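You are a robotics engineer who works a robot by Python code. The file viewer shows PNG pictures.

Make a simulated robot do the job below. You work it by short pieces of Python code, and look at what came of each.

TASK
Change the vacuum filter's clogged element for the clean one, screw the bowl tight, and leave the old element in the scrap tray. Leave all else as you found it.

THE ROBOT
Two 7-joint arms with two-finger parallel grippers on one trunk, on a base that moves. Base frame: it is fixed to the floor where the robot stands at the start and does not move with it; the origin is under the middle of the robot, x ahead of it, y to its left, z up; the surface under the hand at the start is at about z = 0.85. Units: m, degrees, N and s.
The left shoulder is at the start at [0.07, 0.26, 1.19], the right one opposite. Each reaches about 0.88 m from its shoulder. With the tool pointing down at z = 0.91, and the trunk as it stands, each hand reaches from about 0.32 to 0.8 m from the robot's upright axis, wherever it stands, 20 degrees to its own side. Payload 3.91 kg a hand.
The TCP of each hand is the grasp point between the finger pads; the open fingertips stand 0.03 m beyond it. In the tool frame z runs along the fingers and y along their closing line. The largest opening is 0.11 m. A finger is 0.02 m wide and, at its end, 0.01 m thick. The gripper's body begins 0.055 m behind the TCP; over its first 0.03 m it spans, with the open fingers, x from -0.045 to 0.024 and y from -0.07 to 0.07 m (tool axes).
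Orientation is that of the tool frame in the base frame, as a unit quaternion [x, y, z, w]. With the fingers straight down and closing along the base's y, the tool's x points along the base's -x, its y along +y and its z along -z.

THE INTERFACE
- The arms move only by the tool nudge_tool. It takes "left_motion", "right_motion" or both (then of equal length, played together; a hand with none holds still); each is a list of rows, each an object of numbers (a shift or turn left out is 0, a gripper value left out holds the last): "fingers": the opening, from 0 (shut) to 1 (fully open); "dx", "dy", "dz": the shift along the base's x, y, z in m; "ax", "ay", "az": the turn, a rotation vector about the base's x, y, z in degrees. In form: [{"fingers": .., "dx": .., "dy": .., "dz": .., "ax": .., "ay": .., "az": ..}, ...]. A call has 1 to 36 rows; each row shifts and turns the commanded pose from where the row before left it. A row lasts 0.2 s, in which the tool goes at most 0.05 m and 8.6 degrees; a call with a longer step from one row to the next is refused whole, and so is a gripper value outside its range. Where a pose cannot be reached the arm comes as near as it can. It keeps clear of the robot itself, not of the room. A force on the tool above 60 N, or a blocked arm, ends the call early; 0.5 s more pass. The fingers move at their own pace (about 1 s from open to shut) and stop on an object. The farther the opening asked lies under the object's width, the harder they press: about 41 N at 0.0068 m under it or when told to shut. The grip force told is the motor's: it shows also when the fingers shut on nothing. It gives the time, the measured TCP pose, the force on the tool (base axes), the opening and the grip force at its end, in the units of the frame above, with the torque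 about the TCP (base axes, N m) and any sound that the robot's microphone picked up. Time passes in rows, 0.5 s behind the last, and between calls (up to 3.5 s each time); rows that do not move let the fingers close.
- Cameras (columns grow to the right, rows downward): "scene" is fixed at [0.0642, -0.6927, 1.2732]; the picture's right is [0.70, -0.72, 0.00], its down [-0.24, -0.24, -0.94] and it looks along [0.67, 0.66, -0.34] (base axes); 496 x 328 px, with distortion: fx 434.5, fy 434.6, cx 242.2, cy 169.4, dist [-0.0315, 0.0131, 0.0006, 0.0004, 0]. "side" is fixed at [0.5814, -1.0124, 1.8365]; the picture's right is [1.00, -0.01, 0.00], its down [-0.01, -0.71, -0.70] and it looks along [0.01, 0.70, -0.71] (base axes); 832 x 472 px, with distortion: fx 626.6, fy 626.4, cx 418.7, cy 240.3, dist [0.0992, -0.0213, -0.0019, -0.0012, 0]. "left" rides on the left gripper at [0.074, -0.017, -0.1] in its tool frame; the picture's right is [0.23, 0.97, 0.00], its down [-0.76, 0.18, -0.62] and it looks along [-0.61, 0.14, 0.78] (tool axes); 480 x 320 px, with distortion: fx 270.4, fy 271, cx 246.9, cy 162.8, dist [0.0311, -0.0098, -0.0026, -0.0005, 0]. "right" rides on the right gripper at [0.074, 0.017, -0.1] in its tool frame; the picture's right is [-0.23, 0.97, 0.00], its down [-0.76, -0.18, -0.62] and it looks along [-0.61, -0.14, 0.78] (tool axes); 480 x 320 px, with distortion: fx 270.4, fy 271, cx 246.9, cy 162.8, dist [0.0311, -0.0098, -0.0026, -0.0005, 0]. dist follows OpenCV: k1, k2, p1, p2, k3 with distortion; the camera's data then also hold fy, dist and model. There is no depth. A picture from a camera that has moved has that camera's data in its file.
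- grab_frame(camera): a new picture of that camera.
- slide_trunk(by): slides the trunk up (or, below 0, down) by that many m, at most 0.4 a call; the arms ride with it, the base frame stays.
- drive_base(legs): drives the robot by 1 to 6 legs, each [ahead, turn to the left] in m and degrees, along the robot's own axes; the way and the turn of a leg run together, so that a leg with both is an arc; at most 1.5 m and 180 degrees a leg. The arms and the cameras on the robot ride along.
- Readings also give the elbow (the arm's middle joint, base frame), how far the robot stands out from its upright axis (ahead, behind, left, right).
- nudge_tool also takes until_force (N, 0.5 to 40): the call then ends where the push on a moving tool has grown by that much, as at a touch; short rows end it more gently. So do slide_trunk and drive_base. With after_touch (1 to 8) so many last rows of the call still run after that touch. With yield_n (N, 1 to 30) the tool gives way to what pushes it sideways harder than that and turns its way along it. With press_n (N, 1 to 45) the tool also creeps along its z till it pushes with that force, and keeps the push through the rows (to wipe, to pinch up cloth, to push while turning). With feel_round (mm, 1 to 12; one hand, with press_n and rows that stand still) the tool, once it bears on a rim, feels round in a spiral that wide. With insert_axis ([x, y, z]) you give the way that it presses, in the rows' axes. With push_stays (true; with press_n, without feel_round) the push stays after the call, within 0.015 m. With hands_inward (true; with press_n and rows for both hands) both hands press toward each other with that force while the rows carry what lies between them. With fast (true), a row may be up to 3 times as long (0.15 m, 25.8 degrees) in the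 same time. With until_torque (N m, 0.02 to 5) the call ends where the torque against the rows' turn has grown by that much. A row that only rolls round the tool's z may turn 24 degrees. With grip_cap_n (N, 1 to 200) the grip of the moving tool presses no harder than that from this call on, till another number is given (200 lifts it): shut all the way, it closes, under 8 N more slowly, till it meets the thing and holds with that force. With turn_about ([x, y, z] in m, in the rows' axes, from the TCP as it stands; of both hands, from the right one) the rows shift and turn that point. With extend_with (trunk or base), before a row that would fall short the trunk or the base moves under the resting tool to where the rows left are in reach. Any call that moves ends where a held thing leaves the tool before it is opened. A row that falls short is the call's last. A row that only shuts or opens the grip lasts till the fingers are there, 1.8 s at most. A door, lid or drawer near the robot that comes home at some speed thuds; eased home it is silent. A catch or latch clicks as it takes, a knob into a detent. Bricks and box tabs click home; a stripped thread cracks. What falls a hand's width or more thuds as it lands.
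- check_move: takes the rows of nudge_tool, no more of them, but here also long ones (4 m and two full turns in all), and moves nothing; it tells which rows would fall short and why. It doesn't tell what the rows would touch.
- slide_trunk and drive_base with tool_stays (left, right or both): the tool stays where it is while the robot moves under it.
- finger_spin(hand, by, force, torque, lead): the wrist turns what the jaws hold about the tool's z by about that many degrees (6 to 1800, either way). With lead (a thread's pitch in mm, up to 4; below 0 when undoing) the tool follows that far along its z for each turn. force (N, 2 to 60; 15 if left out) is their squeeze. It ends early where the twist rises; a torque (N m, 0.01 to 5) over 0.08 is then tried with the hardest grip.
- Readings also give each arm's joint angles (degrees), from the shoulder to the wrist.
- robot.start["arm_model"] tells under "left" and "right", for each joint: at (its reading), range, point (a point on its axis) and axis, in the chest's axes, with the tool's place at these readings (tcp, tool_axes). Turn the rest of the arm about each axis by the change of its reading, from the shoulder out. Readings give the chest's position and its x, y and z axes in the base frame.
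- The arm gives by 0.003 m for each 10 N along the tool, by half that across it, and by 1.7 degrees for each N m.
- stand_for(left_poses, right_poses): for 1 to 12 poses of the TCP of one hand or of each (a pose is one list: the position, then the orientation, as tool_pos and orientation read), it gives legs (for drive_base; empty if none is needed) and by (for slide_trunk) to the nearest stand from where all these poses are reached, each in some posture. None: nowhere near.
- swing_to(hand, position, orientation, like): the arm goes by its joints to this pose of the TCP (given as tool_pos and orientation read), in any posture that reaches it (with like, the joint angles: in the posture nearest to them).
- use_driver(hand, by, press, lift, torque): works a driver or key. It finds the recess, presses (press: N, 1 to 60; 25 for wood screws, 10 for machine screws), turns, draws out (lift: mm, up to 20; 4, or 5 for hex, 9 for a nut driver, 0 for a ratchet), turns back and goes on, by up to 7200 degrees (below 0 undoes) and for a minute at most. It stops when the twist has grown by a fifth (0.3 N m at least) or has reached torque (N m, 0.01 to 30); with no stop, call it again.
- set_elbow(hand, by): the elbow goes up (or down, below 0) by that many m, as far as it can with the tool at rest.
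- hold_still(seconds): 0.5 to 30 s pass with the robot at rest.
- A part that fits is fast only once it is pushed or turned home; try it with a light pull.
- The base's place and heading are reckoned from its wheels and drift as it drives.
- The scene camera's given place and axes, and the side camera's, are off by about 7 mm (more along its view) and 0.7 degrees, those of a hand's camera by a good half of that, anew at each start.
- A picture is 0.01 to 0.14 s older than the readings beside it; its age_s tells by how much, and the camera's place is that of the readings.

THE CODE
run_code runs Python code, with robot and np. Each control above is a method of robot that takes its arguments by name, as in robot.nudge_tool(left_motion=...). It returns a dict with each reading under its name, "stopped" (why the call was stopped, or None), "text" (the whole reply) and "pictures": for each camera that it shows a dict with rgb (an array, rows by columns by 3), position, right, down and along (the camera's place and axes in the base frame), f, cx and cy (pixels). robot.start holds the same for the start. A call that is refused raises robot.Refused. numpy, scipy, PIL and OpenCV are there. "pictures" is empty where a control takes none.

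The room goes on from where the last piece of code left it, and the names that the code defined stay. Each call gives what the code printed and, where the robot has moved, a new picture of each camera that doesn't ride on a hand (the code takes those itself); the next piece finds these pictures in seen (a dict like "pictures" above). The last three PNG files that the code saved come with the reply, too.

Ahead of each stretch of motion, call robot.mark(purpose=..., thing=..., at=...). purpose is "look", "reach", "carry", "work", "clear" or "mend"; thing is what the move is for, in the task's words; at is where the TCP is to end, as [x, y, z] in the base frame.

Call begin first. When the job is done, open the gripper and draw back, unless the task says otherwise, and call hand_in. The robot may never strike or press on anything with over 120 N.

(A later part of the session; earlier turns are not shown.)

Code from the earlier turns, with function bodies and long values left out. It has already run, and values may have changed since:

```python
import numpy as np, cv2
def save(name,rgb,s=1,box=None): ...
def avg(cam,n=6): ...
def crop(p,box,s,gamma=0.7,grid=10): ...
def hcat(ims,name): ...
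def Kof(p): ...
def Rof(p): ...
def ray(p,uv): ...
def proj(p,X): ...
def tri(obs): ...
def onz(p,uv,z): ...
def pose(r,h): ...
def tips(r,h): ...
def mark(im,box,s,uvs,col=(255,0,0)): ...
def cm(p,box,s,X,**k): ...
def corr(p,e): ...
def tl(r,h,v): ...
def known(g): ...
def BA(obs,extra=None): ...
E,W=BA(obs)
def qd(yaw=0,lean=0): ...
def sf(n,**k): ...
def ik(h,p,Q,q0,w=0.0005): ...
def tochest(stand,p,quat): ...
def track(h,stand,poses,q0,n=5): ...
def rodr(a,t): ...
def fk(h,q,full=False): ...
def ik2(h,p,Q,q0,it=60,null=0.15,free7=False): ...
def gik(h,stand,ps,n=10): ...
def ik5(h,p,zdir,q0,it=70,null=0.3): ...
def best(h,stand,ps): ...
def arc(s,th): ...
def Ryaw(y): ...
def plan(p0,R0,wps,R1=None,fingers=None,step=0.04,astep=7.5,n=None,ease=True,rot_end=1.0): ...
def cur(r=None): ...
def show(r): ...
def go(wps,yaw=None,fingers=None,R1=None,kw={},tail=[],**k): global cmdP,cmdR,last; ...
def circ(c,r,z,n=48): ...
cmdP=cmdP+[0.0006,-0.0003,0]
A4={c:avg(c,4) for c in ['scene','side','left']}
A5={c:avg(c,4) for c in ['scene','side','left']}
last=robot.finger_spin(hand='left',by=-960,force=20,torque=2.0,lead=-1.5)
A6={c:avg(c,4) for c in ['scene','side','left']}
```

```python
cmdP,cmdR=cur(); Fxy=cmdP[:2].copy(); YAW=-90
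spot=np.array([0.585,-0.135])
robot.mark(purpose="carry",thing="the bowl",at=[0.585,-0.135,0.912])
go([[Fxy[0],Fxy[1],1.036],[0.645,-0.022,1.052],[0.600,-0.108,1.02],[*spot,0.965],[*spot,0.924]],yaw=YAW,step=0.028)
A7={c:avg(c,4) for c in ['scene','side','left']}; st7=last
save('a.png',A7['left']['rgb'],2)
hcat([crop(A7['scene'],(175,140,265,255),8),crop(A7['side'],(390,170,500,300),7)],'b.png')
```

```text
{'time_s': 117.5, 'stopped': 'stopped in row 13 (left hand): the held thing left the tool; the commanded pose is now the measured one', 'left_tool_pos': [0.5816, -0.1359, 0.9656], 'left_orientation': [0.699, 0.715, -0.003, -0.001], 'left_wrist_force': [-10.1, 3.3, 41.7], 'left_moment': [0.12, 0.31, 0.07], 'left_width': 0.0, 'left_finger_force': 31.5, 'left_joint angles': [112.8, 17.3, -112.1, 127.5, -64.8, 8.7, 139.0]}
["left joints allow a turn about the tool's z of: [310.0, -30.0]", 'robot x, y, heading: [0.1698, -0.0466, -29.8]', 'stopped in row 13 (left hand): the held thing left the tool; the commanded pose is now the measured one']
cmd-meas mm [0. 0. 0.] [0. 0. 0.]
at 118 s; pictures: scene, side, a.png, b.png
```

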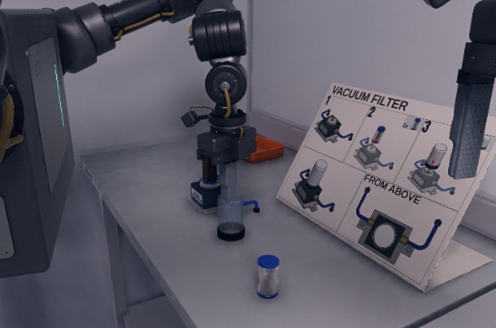

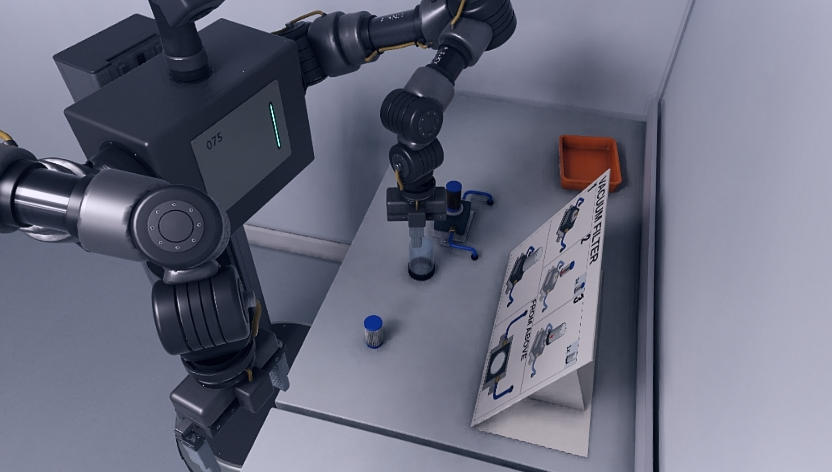

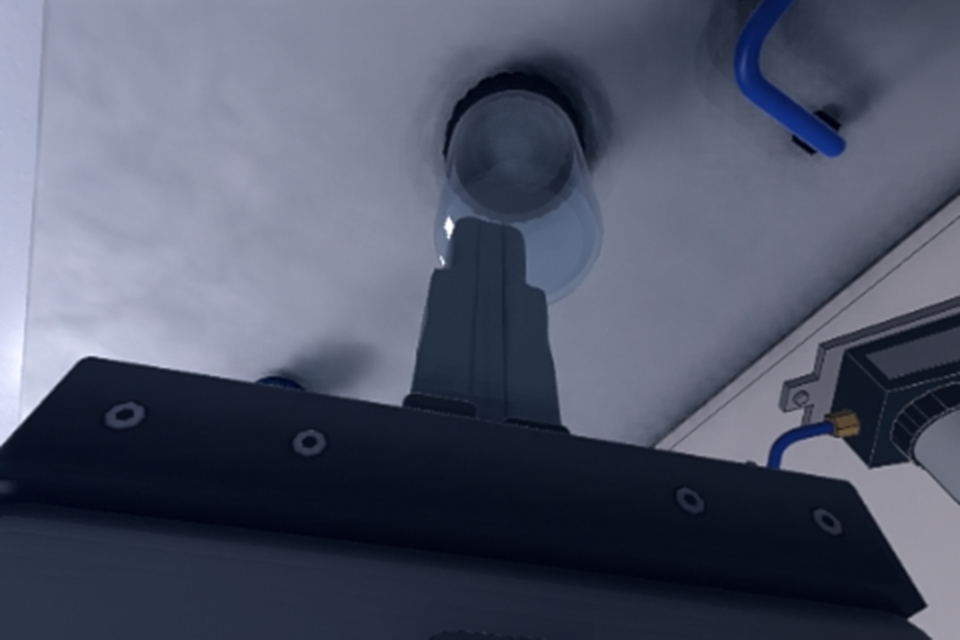

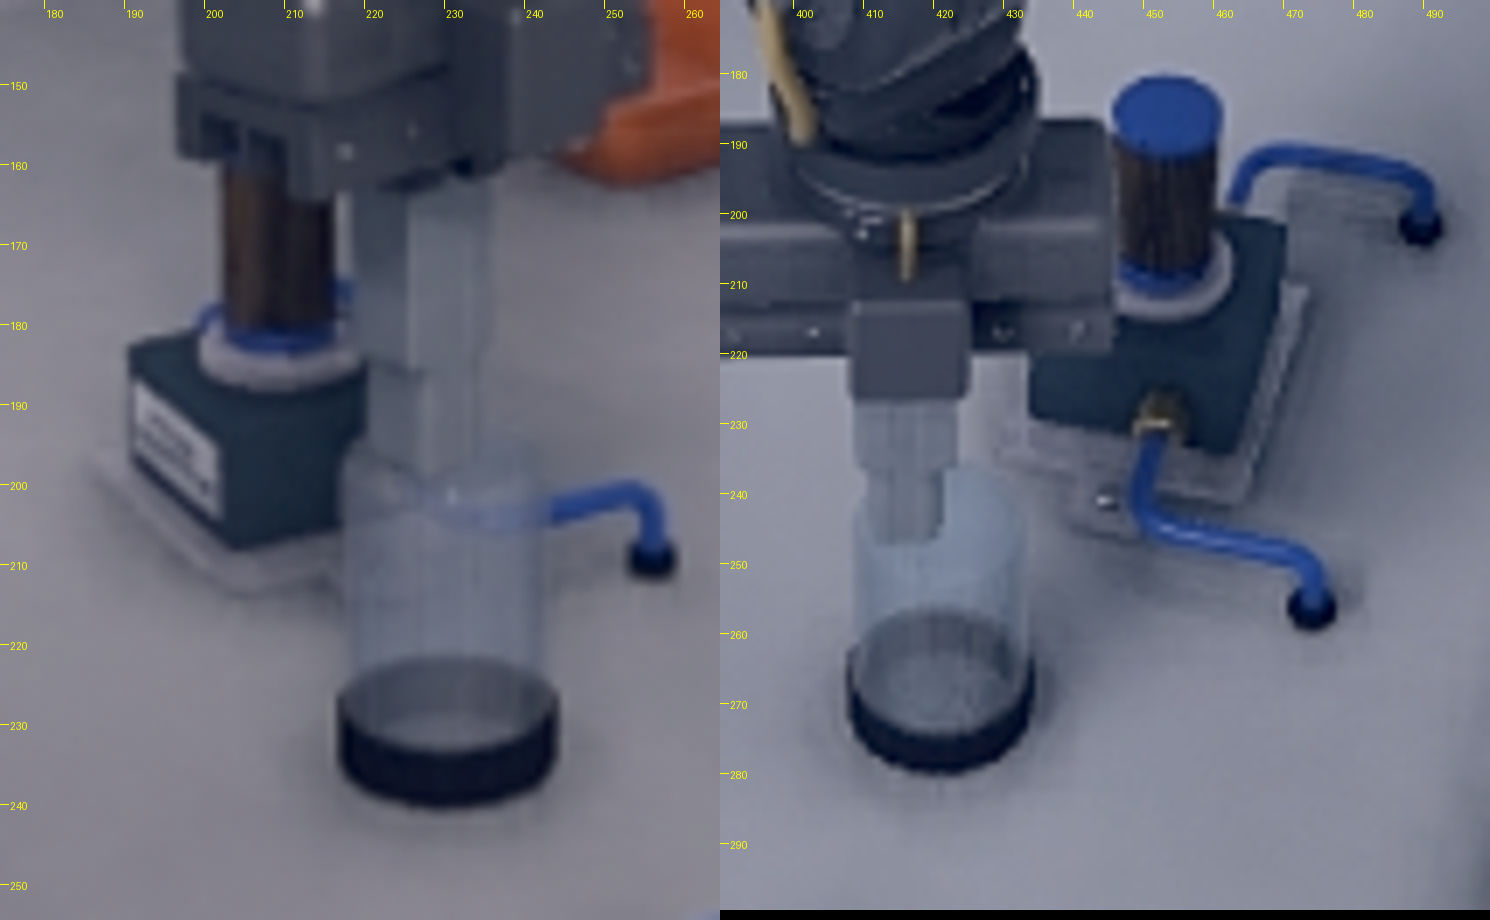

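```python
print(st7['text'])
robot.mark(purpose="mend",thing="the bowl (lift the fingers off it)",at=[0.582,-0.136,1.01])
p=cmdP.copy()
last=robot.nudge_tool(left_motion=[dict(dz=0.006),dict(dz=0.012),dict(dz=0.016,fingers=0.55),dict(dz=0.011,fingers=0.55)]); show(last)
cmdP=p+[0,0,0.045]
A8={c:avg(c,4) for c in ['scene','side','left']}; st8=last
save('a.png',A8['left']['rgb'],2)
hcat([crop(A8['scene'],(175,140,265,255),8),crop(A8['side'],(390,170,500,300),7)],'b.png')
```

```text
time_s: 117.5
left_tool_pos: [0.5816, -0.1359, 0.9656]
left_orientation: [0.699, 0.715, -0.003, -0.001]
left_wrist_force: [-10.1, 3.3, 41.7]
left_moment: [0.12, 0.31, 0.07]
left_width: 0.0
left_finger_force: 31.5
left_joint angles: [112.8, 17.3, -112.1, 127.5, -64.8, 8.7, 139.0]
left_elbow: [0.7026, 0.0447, 1.3244]
right_tool_pos: [0.3838, -0.6402, 1.1792]
right_orientation: [0.257, 0.966, 0.001, 0.002]
right_wrist_force: [0.2, 0.3, 0.3]
right_moment: [0.02, 0.03, 0.01]
right_width: 0.1103
right_finger_force: 0.0
right_joint angles: [-25.0, 146.1, 25.3, 100.1, -65.1, 45.4, 136.2]
right_elbow: [0.1415, -0.5599, 1.4695]
left joints allow a turn about the tool's z of: [310.0, -30.0]
trunk travel left (down, up): [-0.7, 0.24]
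robot x, y, heading: [0.1698, -0.0466, -29.8]
stands out: [0.533, 0.284, 0.419, 0.543]
chest position: [0.1686, -0.0445, 1.1909]
chest axes: [[0.8684, -0.4959, 0.003], [0.4959, 0.8684, 0.0011], [-0.0031, 0.0005, 1.0]]
stopped in row 13 (left hand): the held thing left the tool; the commanded pose is now the measured one
{'time_s': 118.8, 'stopped': None, 'left_tool_pos': [0.5859, -0.1364, 1.0089], 'left_orientation': [0.692, 0.722, -0.002, 0.004], 'left_wrist_force': [0.0, -0.1, -0.1], 'left_moment': [0.0, 0.0, 0.03], 'left_width': 0.0608, 'left_finger_force': 0.0, 'left_joint angles': [118.1, 18.9, -108.5, 128.2, -66.5, 15.0, 140.3]}
["left joints allow a turn about the tool's z of: [310.0, -30.0]", 'robot x, y, heading: [0.1699, -0.0467, -29.8]']
at 119 s; pictures: scene, side, a.png, b.png
```

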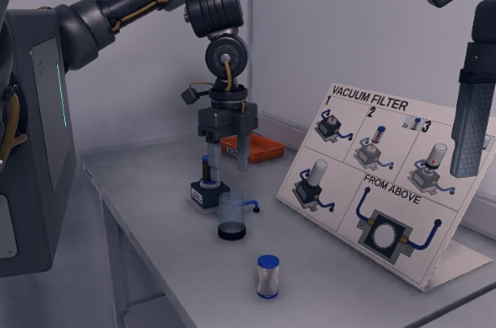

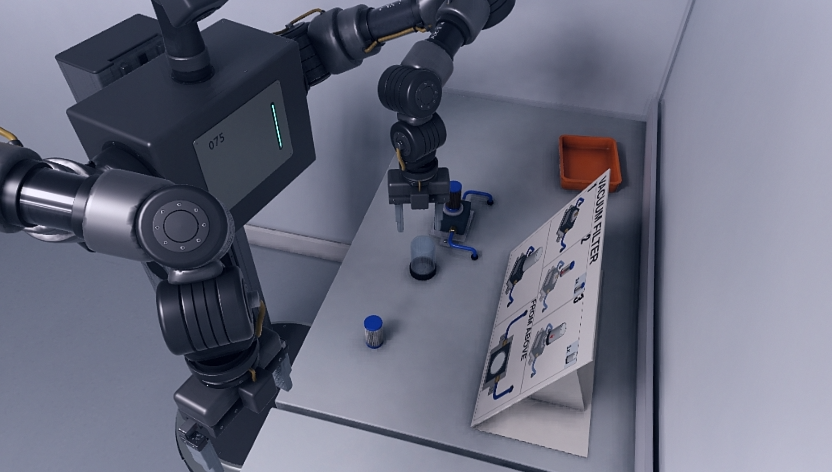

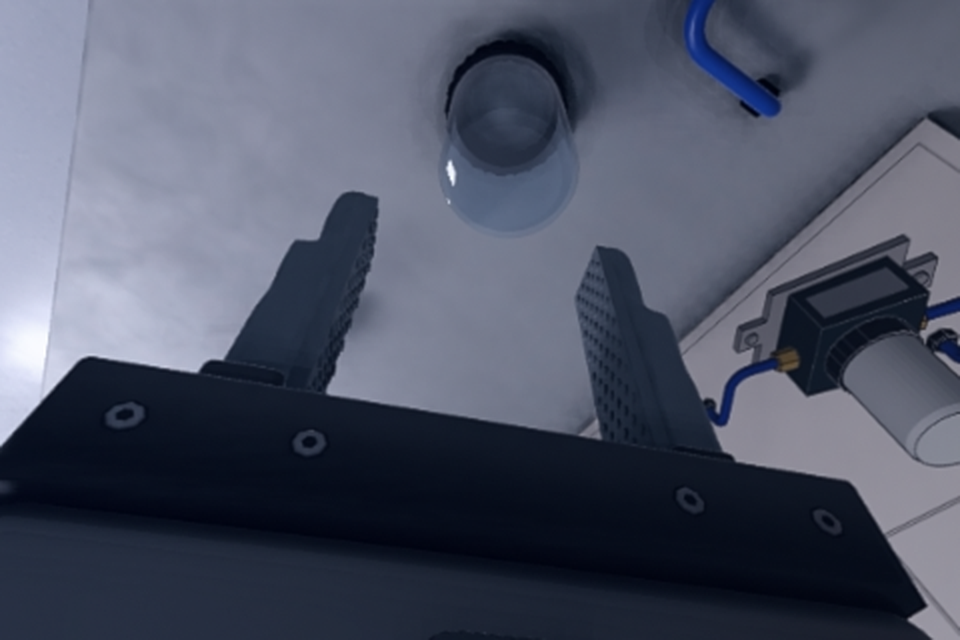

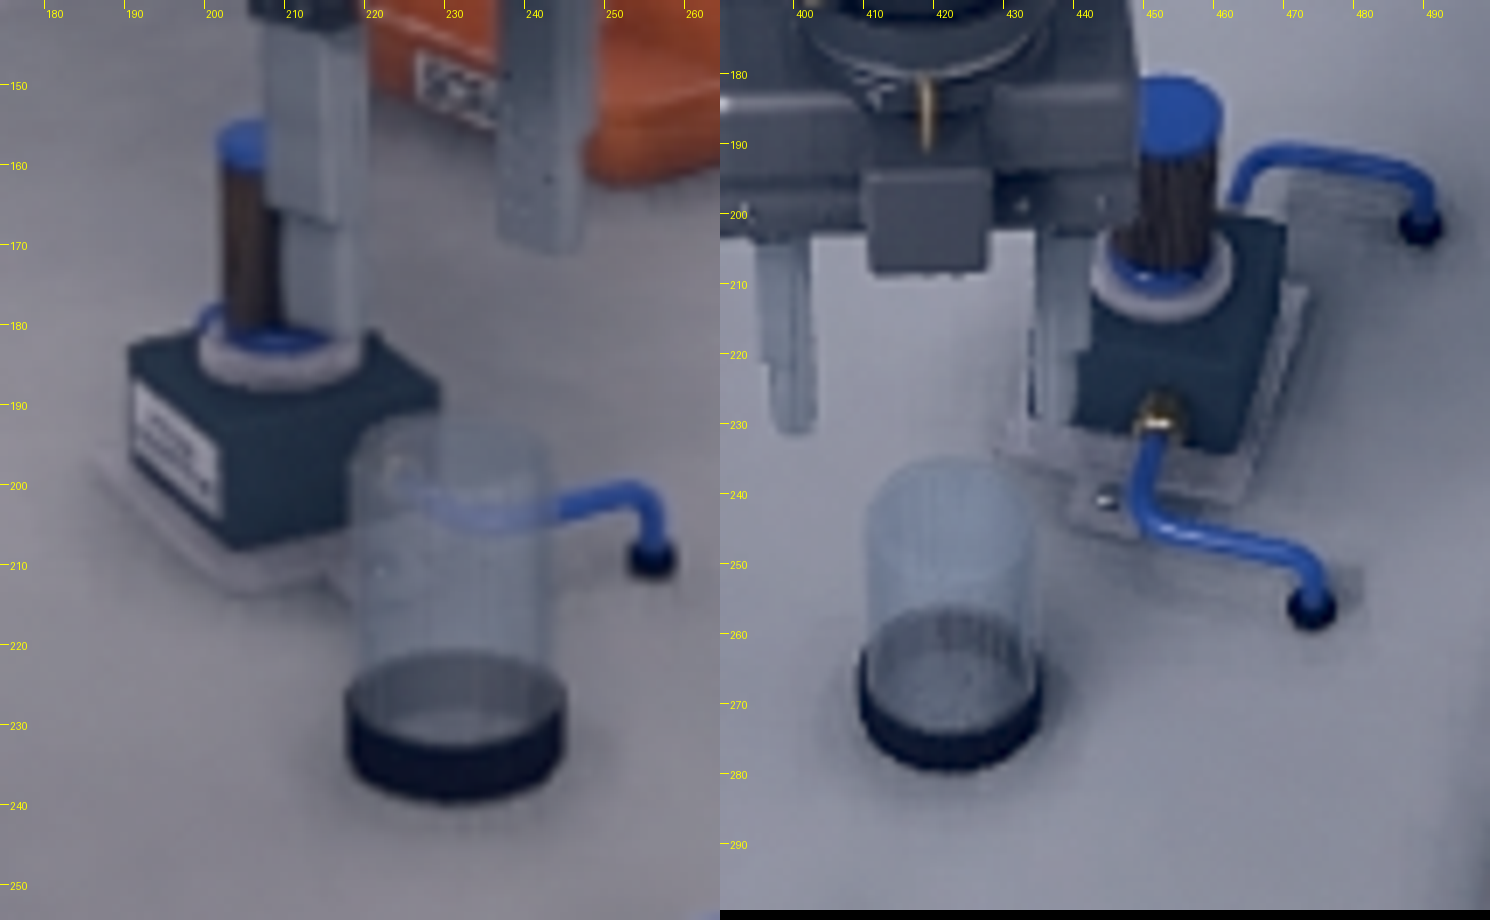

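```python
cmdP,cmdR=cur()
robot.mark(purpose="reach",thing="the clogged element",at=[0.661,0.008,0.947])
go([[0.63,-0.05,1.025],[0.6600,0.0055,1.012],[0.6607,0.0078,0.985],[0.6607,0.0078,0.947]],yaw=YAW,step=0.03,fingers=0.5)
A9={c:avg(c,4) for c in ['scene','side','left']}; st9=last
def snapv(A,stt,ztop,name='a.png',r=.016):
    l=corr(A['left'],E['left']); t=cur(stt)[0]
    X=np.vstack([circ(t,r,ztop),tips(stt,'left')])
    cm(l,(140,40,340,240),5,X,gamma=.6).save(name)
snapv(A9,st9,.9617)
hcat([crop(A9['scene'],(175,110,250,215),8),crop(A9['side'],(420,150,500,240),8)],'b.png')
```

```text
{'time_s': 121.1, 'stopped': None, 'left_tool_pos': [0.6627, 0.0086, 0.9484], 'left_orientation': [0.707, 0.707, 0.002, 0.0], 'left_wrist_force': [0.0, 0.1, -0.2], 'left_moment': [0.01, 0.0, 0.0], 'left_width': 0.0549, 'left_finger_force': 0.1, 'left_joint angles': [113.4, 44.2, -119.1, 133.6, -70.0, 3.7, 115.5]}
["left joints allow a turn about the tool's z of: [280.0, -50.0]", 'robot x, y, heading: [0.1699, -0.0467, -29.8]']
cmd-meas mm [-2.  -0.8 -1.4] [-0.16  0.16  0.  ]
at 121 s; pictures: scene, side, a.png, b.png
```

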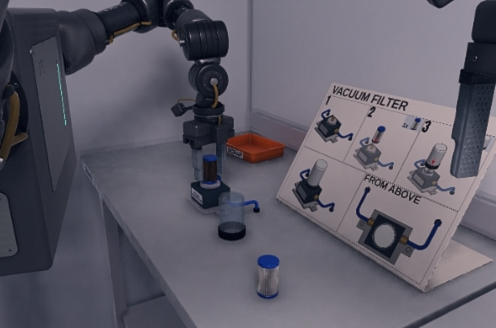

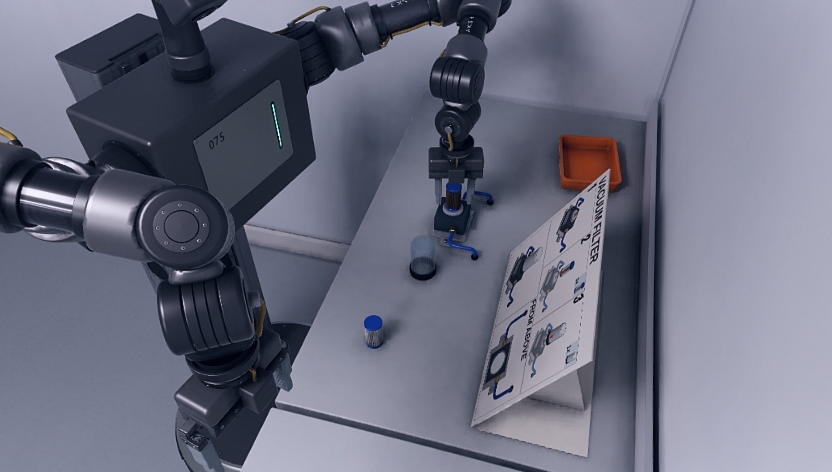

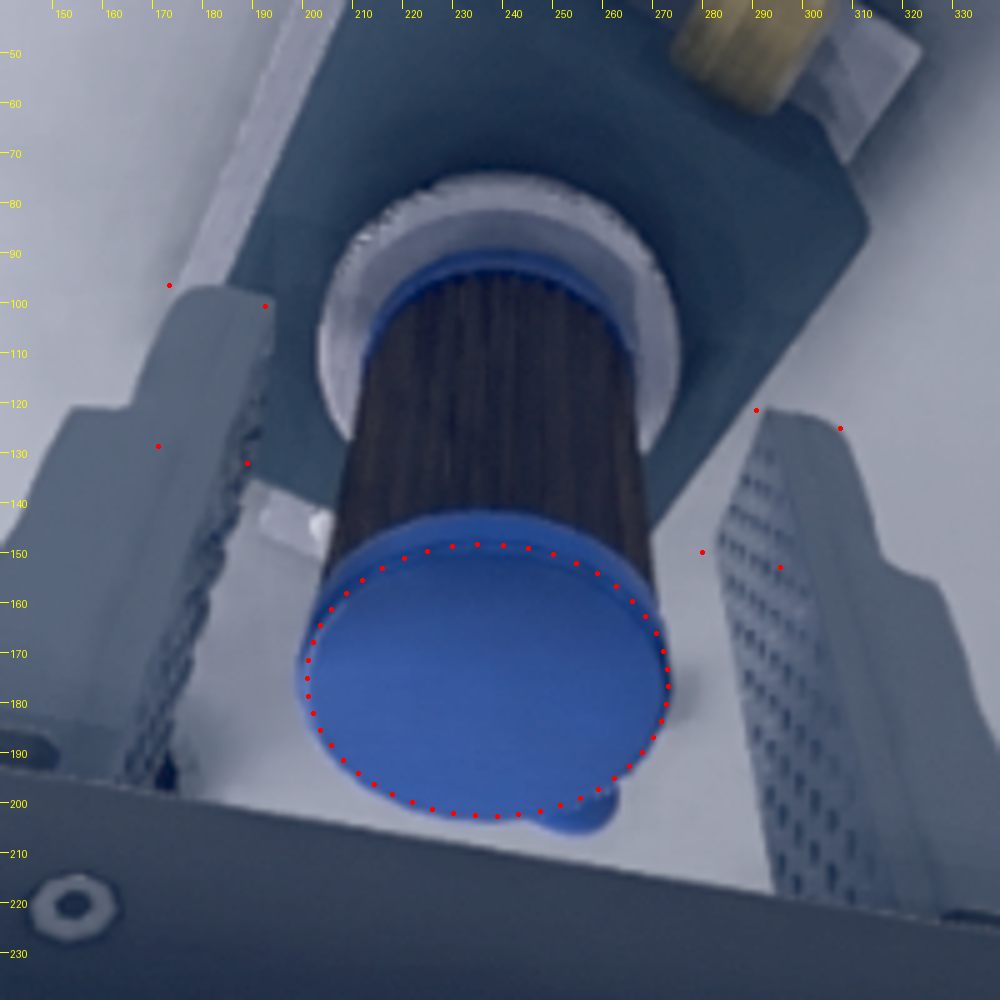

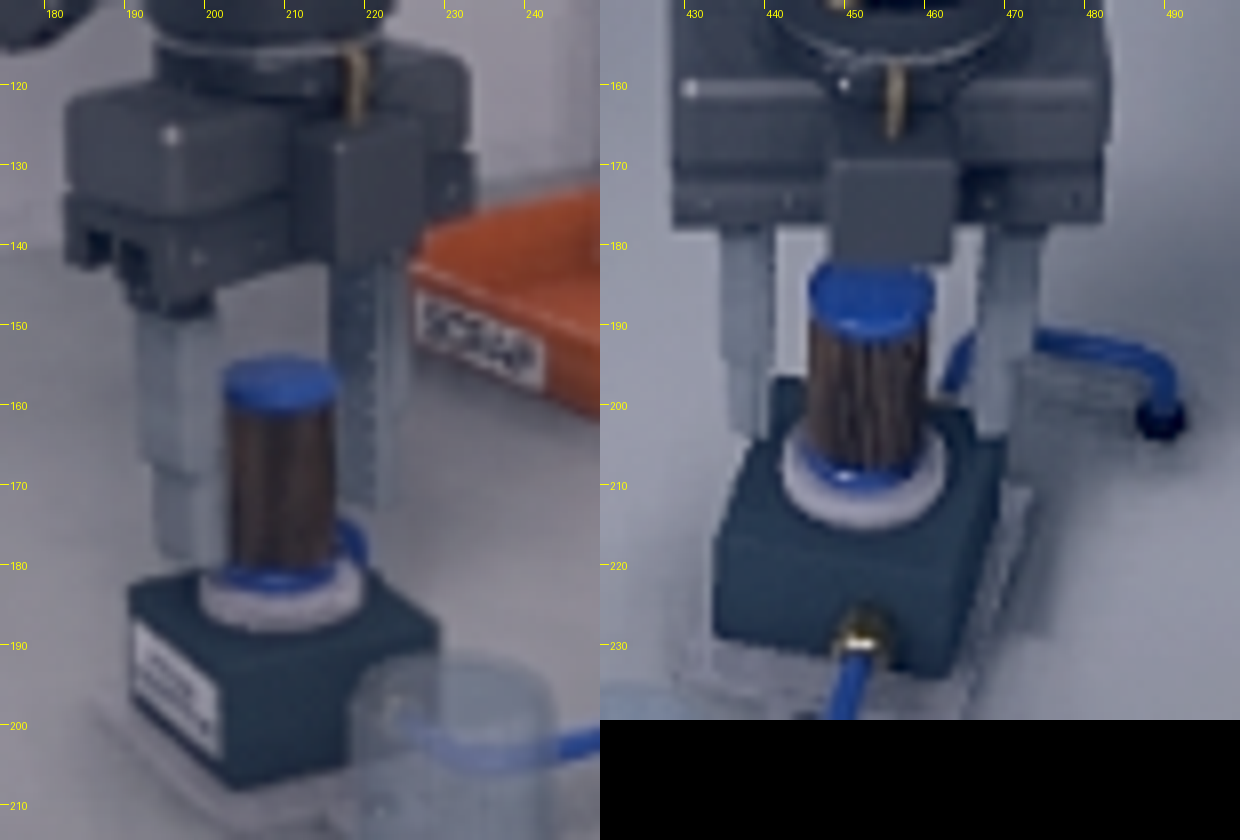

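```python
last=robot.nudge_tool(left_motion=[dict(dx=-0.0017,dy=-0.0005,fingers=0.0),dict(fingers=0.0),dict(fingers=0.0),dict(fingers=0.0)],grip_cap_n=28); show(last)
print(last.get('left_mean force'))
cmdP=cmdP+[-0.0017,-0.0005,0]
A10={c:avg(c,4) for c in ['scene','side','left']}; st10=last
snapv(A10,st10,.9617)
```

```text
{'time_s': 122.2, 'stopped': None, 'left_tool_pos': [0.6615, 0.0073, 0.9468], 'left_orientation': [0.707, 0.707, 0.003, 0.0], 'left_wrist_force': [1.3, 1.4, 1.3], 'left_moment': [0.03, -0.03, 0.02], 'left_width': 0.0326, 'left_finger_force': 23.3, 'left_joint angles': [113.4, 44.0, -119.0, 133.8, -70.0, 3.6, 116.0]}
["left joints allow a turn about the tool's z of: [280.0, -50.0]", 'robot x, y, heading: [0.1699, -0.0467, -29.8]']
[0.5, 0.22, 0.21]
at 122 s; pictures: scene, side, a.png
```

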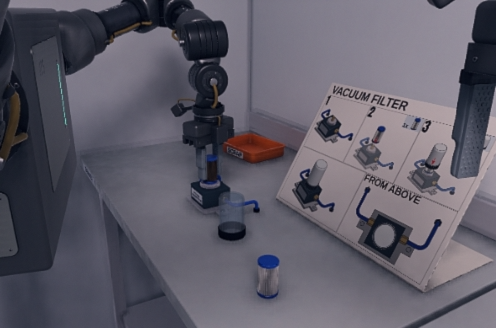

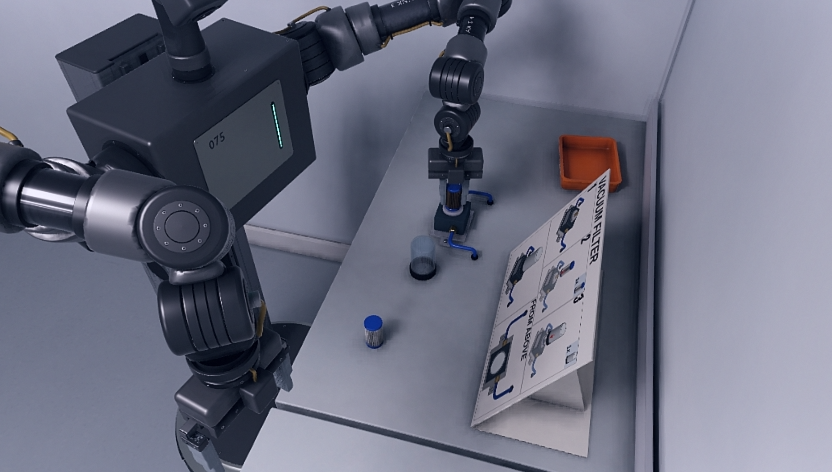

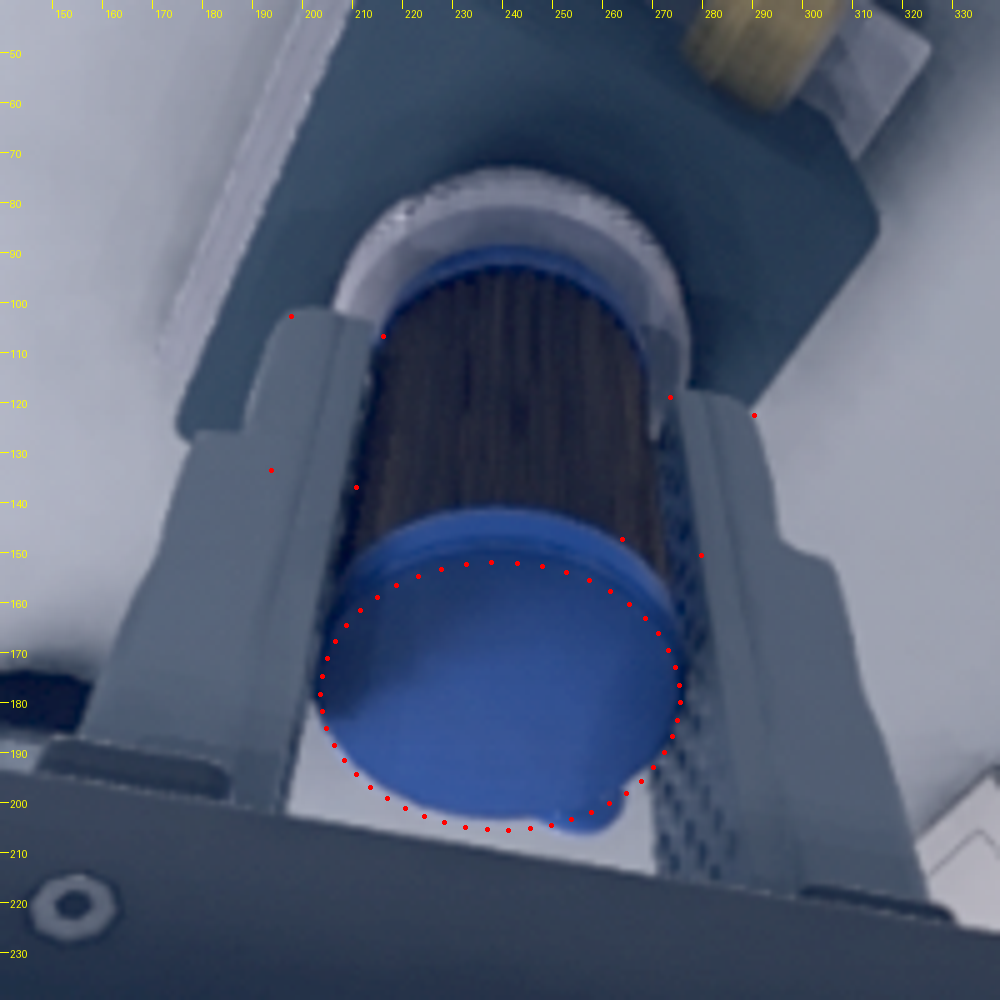

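```python
robot.mark(purpose="carry",thing="the clogged element",at=[0.988,0.185,0.903])
last=robot.nudge_tool(left_motion=[dict(dz=d,fingers=0.0) for d in (0.002,0.003,0.004,0.006,0.008,0.011,0.011)]); show(last)
cmdP=cmdP+[0,0,0.045]
A11={c:avg(c,4) for c in ['scene','side','left']}; st11=last
crop(A11['left'],(140,20,340,220),5,gamma=.6).save('a.png')
hcat([crop(A11['scene'],(175,110,250,215),9),crop(A11['side'],(420,150,500,240),9)],'b.png')
```

```text
{'time_s': 124.1, 'stopped': None, 'left_tool_pos': [0.6615, 0.0072, 0.9912], 'left_orientation': [0.706, 0.708, 0.002, 0.0], 'left_wrist_force': [0.2, -0.3, 0.2], 'left_moment': [0.01, -0.01, -0.01], 'left_width': 0.0325, 'left_finger_force': 24.5, 'left_joint angles': [119.9, 44.4, -117.2, 134.8, -71.7, 10.9, 116.9]}
["left joints allow a turn about the tool's z of: [290.0, -50.0]", 'robot x, y, heading: [0.1699, -0.0467, -29.8]', 'heard: pop']
at 124 s; pictures: scene, side, a.png, b.png
```

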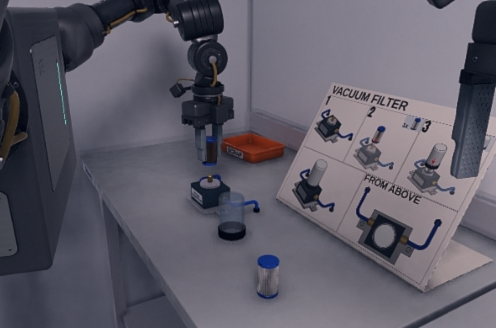

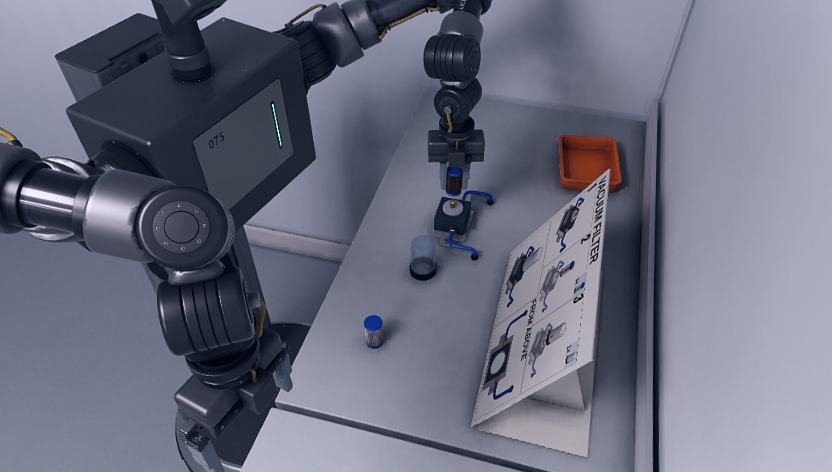

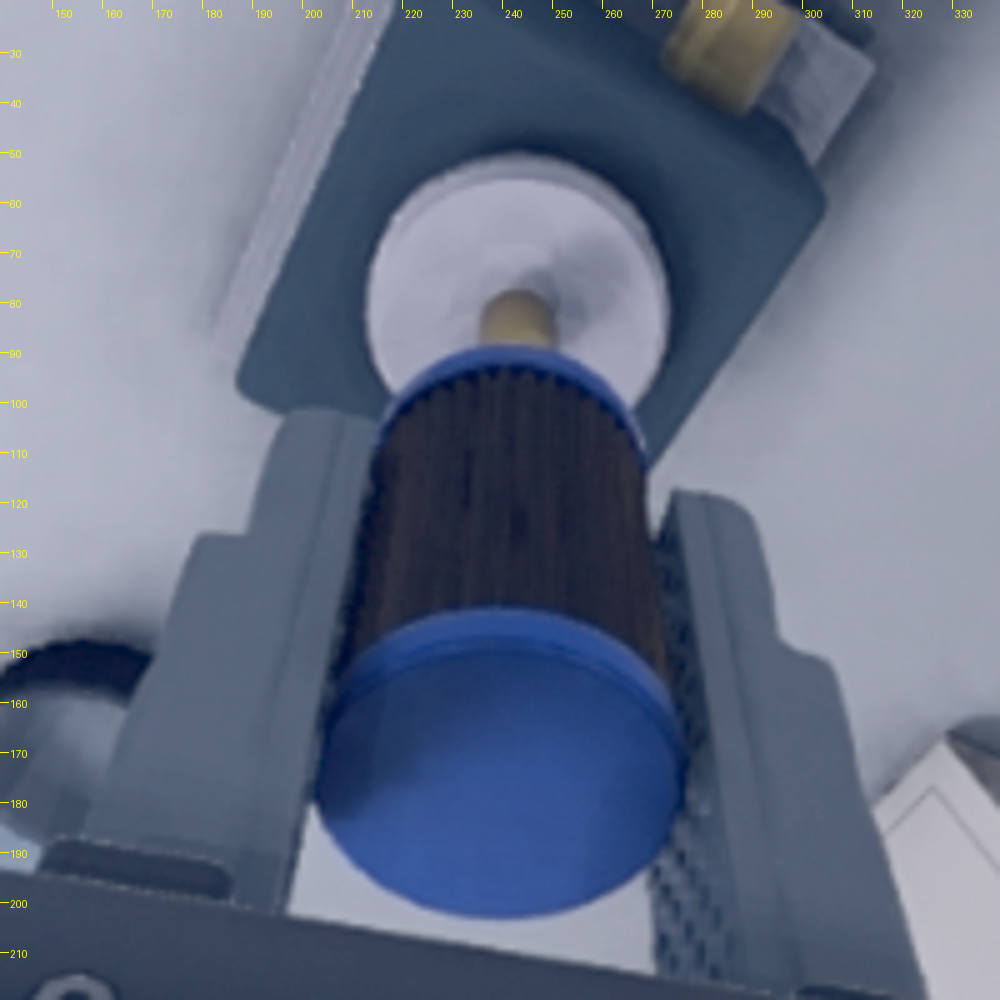

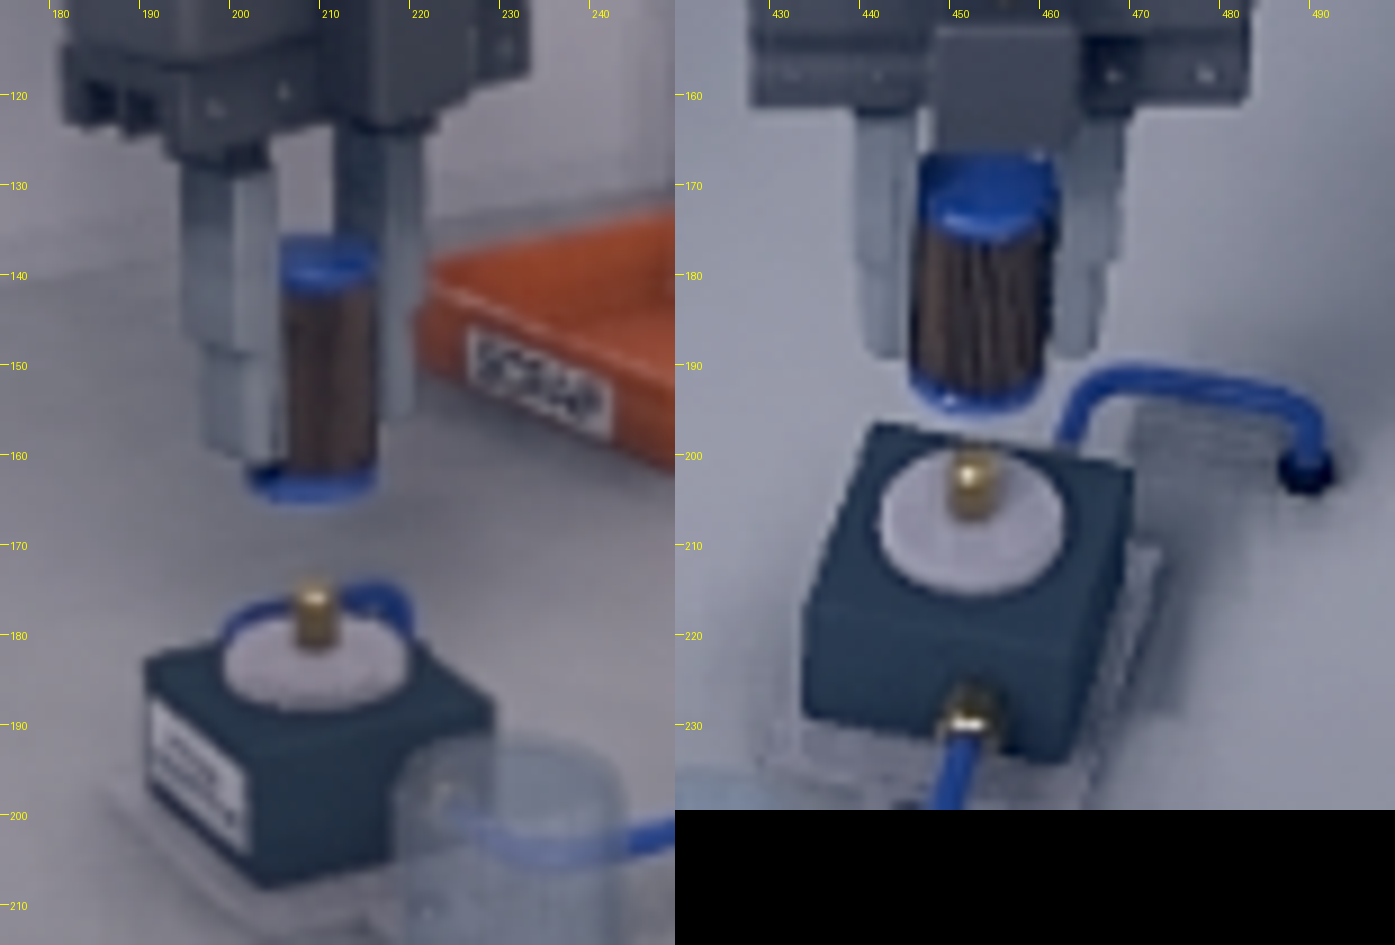

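```python
wp=[[0.83,0.115,0.985],[0.965,0.18,0.958],[0.986,0.188,0.935],[0.986,0.188,0.910]]
chk=robot.check_move(left_motion=plan(cmdP,cmdR,wp,Ryaw(YAW),0.0,step=0.032))['text']; print(chk)
if chk.startswith('every'):
    go(wp,yaw=YAW,fingers=0.0,step=0.032)
    A12={c:avg(c,2) for c in ['scene','side','left']}; st12=last
    save('a.png',A12['left']['rgb'],2)
    hcat([crop(A12['scene'],(205,90,300,175),8),crop(A12['side'],(540,110,640,205),7)],'b.png')
```

```text
every row is in reach
{'time_s': 127.5, 'stopped': None, 'left_tool_pos': [0.9877, 0.1888, 0.91], 'left_orientation': [0.706, 0.708, 0.003, 0.001], 'left_wrist_force': [-0.1, 0.1, -1.2], 'left_moment': [-0.02, 0.02, 0.0], 'left_width': 0.0325, 'left_finger_force': 24.0, 'left_joint angles': [99.2, 39.4, -140.7, 36.9, -65.2, 39.1, 33.0]}
["left joints allow a turn about the tool's z of: [210.0, -150.0]", 'robot x, y, heading: [0.1699, -0.0467, -29.8]']
cmd-meas mm [-1.7 -0.8  0. ] [-0.16  0.32 -0.16]
at 127 s; pictures: scene, side, a.png, b.png
```

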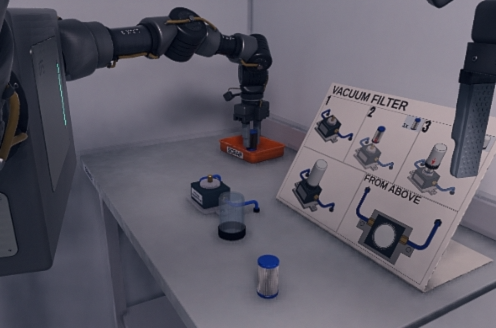

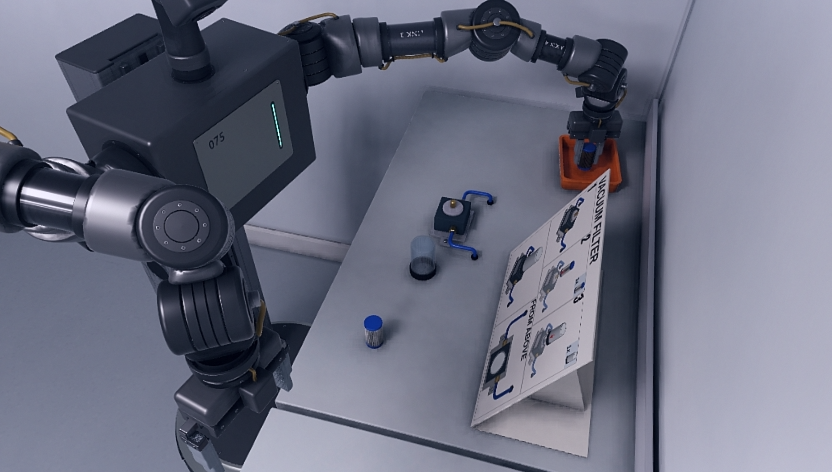

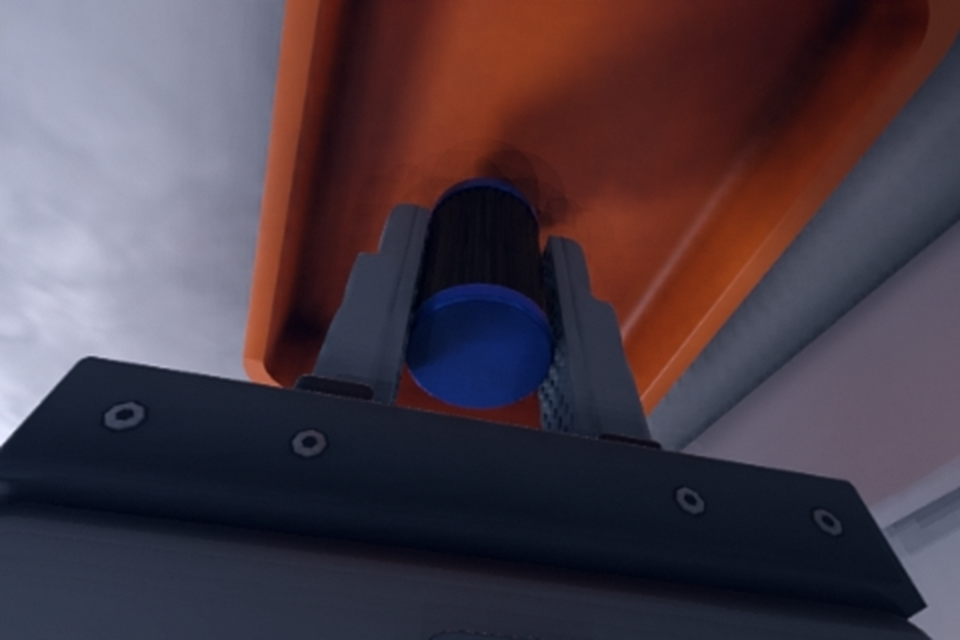

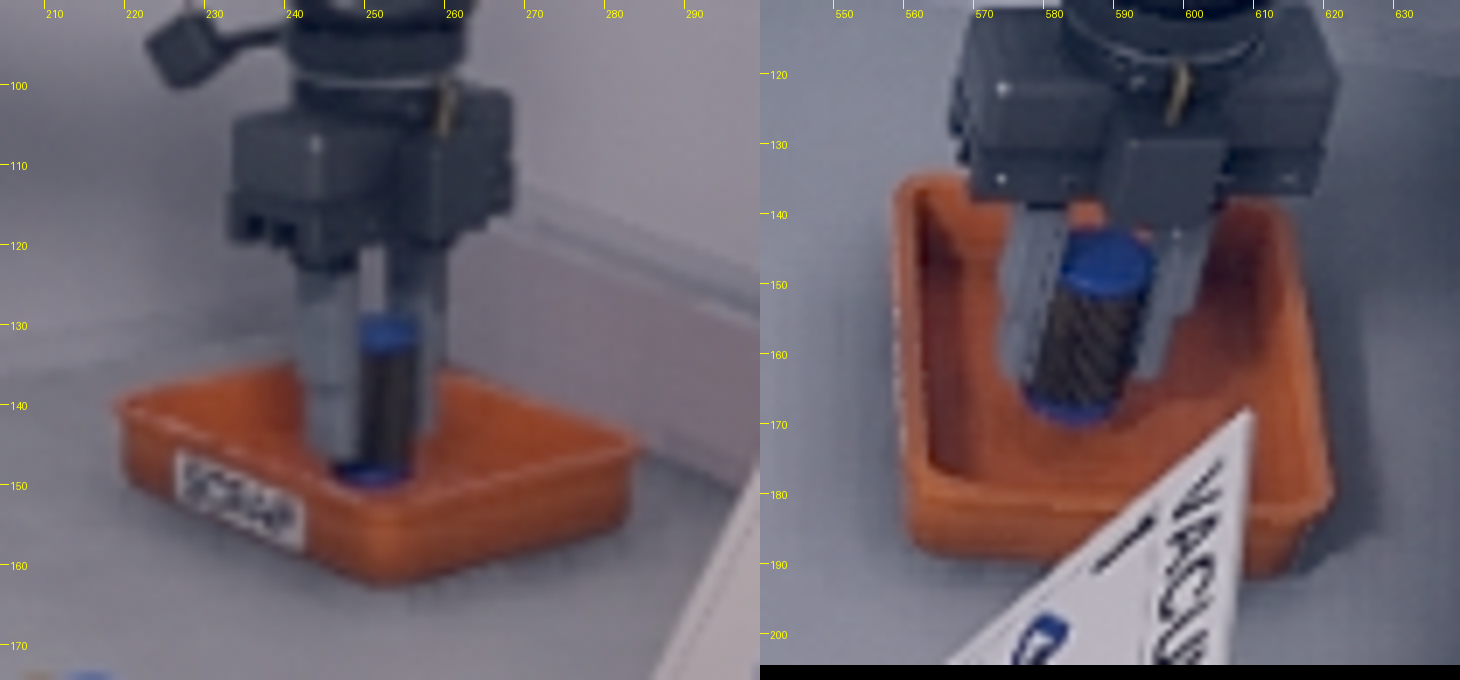

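```python
last=robot.nudge_tool(left_motion=[dict(dz=-0.004,fingers=0.0)]*2+[dict(dz=-0.002,fingers=0.0)]*8,until_force=3); show(last)
cmdP,cmdR=cur(); st13=last
```

```text
{'time_s': 129.3, 'stopped': "stopped in row 7 (left hand): the force on the tool changed by as much as was asked; the commanded pose now lies on the row's line, as far along as the tool got", 'left_tool_pos': [0.9891, 0.1875, 0.8961], 'left_orientation': [0.706, 0.708, 0.002, 0.0], 'left_wrist_force': [-0.5, -0.4, 0.4], 'left_moment': [-0.02, -0.02, -0.01], 'left_width': 0.0325, 'left_finger_force': 24.7, 'left_joint angles': [95.6, 38.7, -137.5, 32.8, -66.5, 38.3, 30.4]}
["left joints allow a turn about the tool's z of: [210.0, -150.0]", 'robot x, y, heading: [0.1699, -0.0467, -29.8]', "stopped in row 7 (left hand): the force on the tool changed by as much as was asked; the commanded pose now lies on the row's line, as far along as the tool got"]
at 129 s; pictures: scene, side
```

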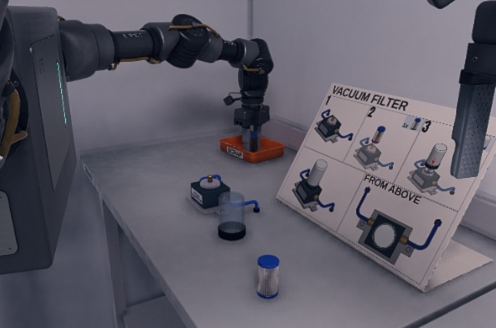

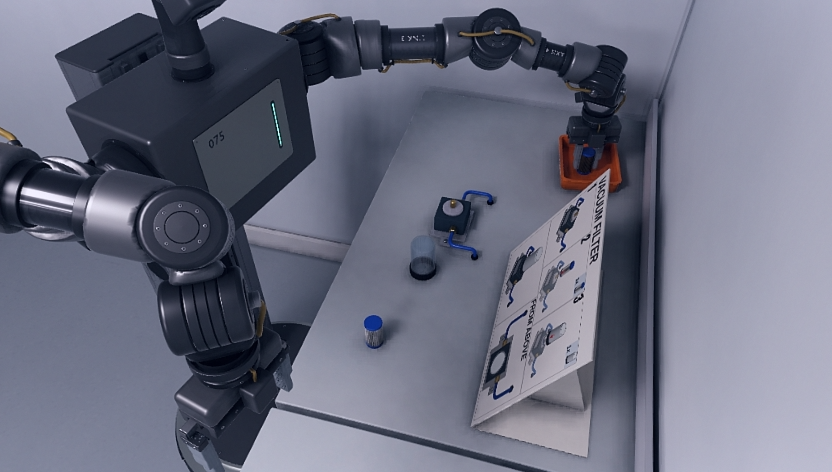

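```python
wp=[[cmdP[0],cmdP[1],0.95],[0.95,0.175,0.975],[0.80,0.09,1.0],[0.64,-0.07,1.005],[0.525,-0.27,0.99],[0.500,-0.311,0.958]]
chk=robot.check_move(left_motion=plan(cmdP,cmdR,wp,Ryaw(YAW),0.5,step=0.042))['text']; print(chk)
if chk.startswith('every'):
    robot.mark(purpose="clear",thing="the clogged element in the scrap tray",at=[float(cmdP[0]),float(cmdP[1]),0.95])
    last=robot.nudge_tool(left_motion=[dict(fingers=0.48),dict(dz=0.012),dict(dz=0.022),dict(dz=0.02)]); show(last); cmdP=cmdP+[0,0,0.054]
    robot.mark(purpose="reach",thing="the clean element",at=[0.500,-0.311,0.893])
    go(wp[1:],yaw=YAW,fingers=0.55,step=0.042)
    A14={c:avg(c,4) for c in ['scene','side','left']}; st14=last
    l=corr(A14['left'],E['left']); t=cur()[0]
    cm(l,(150,10,330,170),6,np.vstack([circ(t,.0165,.9075),circ(t,.0165,.851)]),gamma=.7).save('a.png')
    hcat([crop(A14['scene'],(205,100,300,175),8),crop(A14['side'],(540,110,640,205),7)],'b.png')
```

```text
every row is in reach
{'time_s': 131.1, 'stopped': None, 'left_tool_pos': [0.9889, 0.1882, 0.9507], 'left_orientation': [0.706, 0.708, 0.002, 0.0], 'left_wrist_force': [-0.5, -0.6, 0.3], 'left_moment': [0.01, 0.01, -0.01], 'left_width': 0.0524, 'left_finger_force': 0.0, 'left_joint angles': [102.1, 38.3, -140.0, 33.7, -72.1, 40.0, 27.5]}
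["left joints allow a turn about the tool's z of: [200.0, -160.0]", 'robot x, y, heading: [0.1699, -0.0467, -29.8]']
{'time_s': 135.3, 'stopped': None, 'left_tool_pos': [0.4975, -0.3093, 0.9577], 'left_orientation': [0.707, 0.708, 0.001, 0.0], 'left_wrist_force': [0.0, 0.2, 0.4], 'left_moment': [-0.01, 0.0, 0.02], 'left_width': 0.0606, 'left_finger_force': 0.0, 'left_joint angles': [109.6, -11.2, -107.6, 99.0, -65.9, 15.8, 140.4]}
["left joints allow a turn about the tool's z of: [190.0, -30.0]", 'robot x, y, heading: [0.1699, -0.0467, -29.8]']
cmd-meas mm [ 2.5 -1.7  0.3] [-0.08  0.08 -0.08]
at 135 s; pictures: scene, side, a.png, b.png
```

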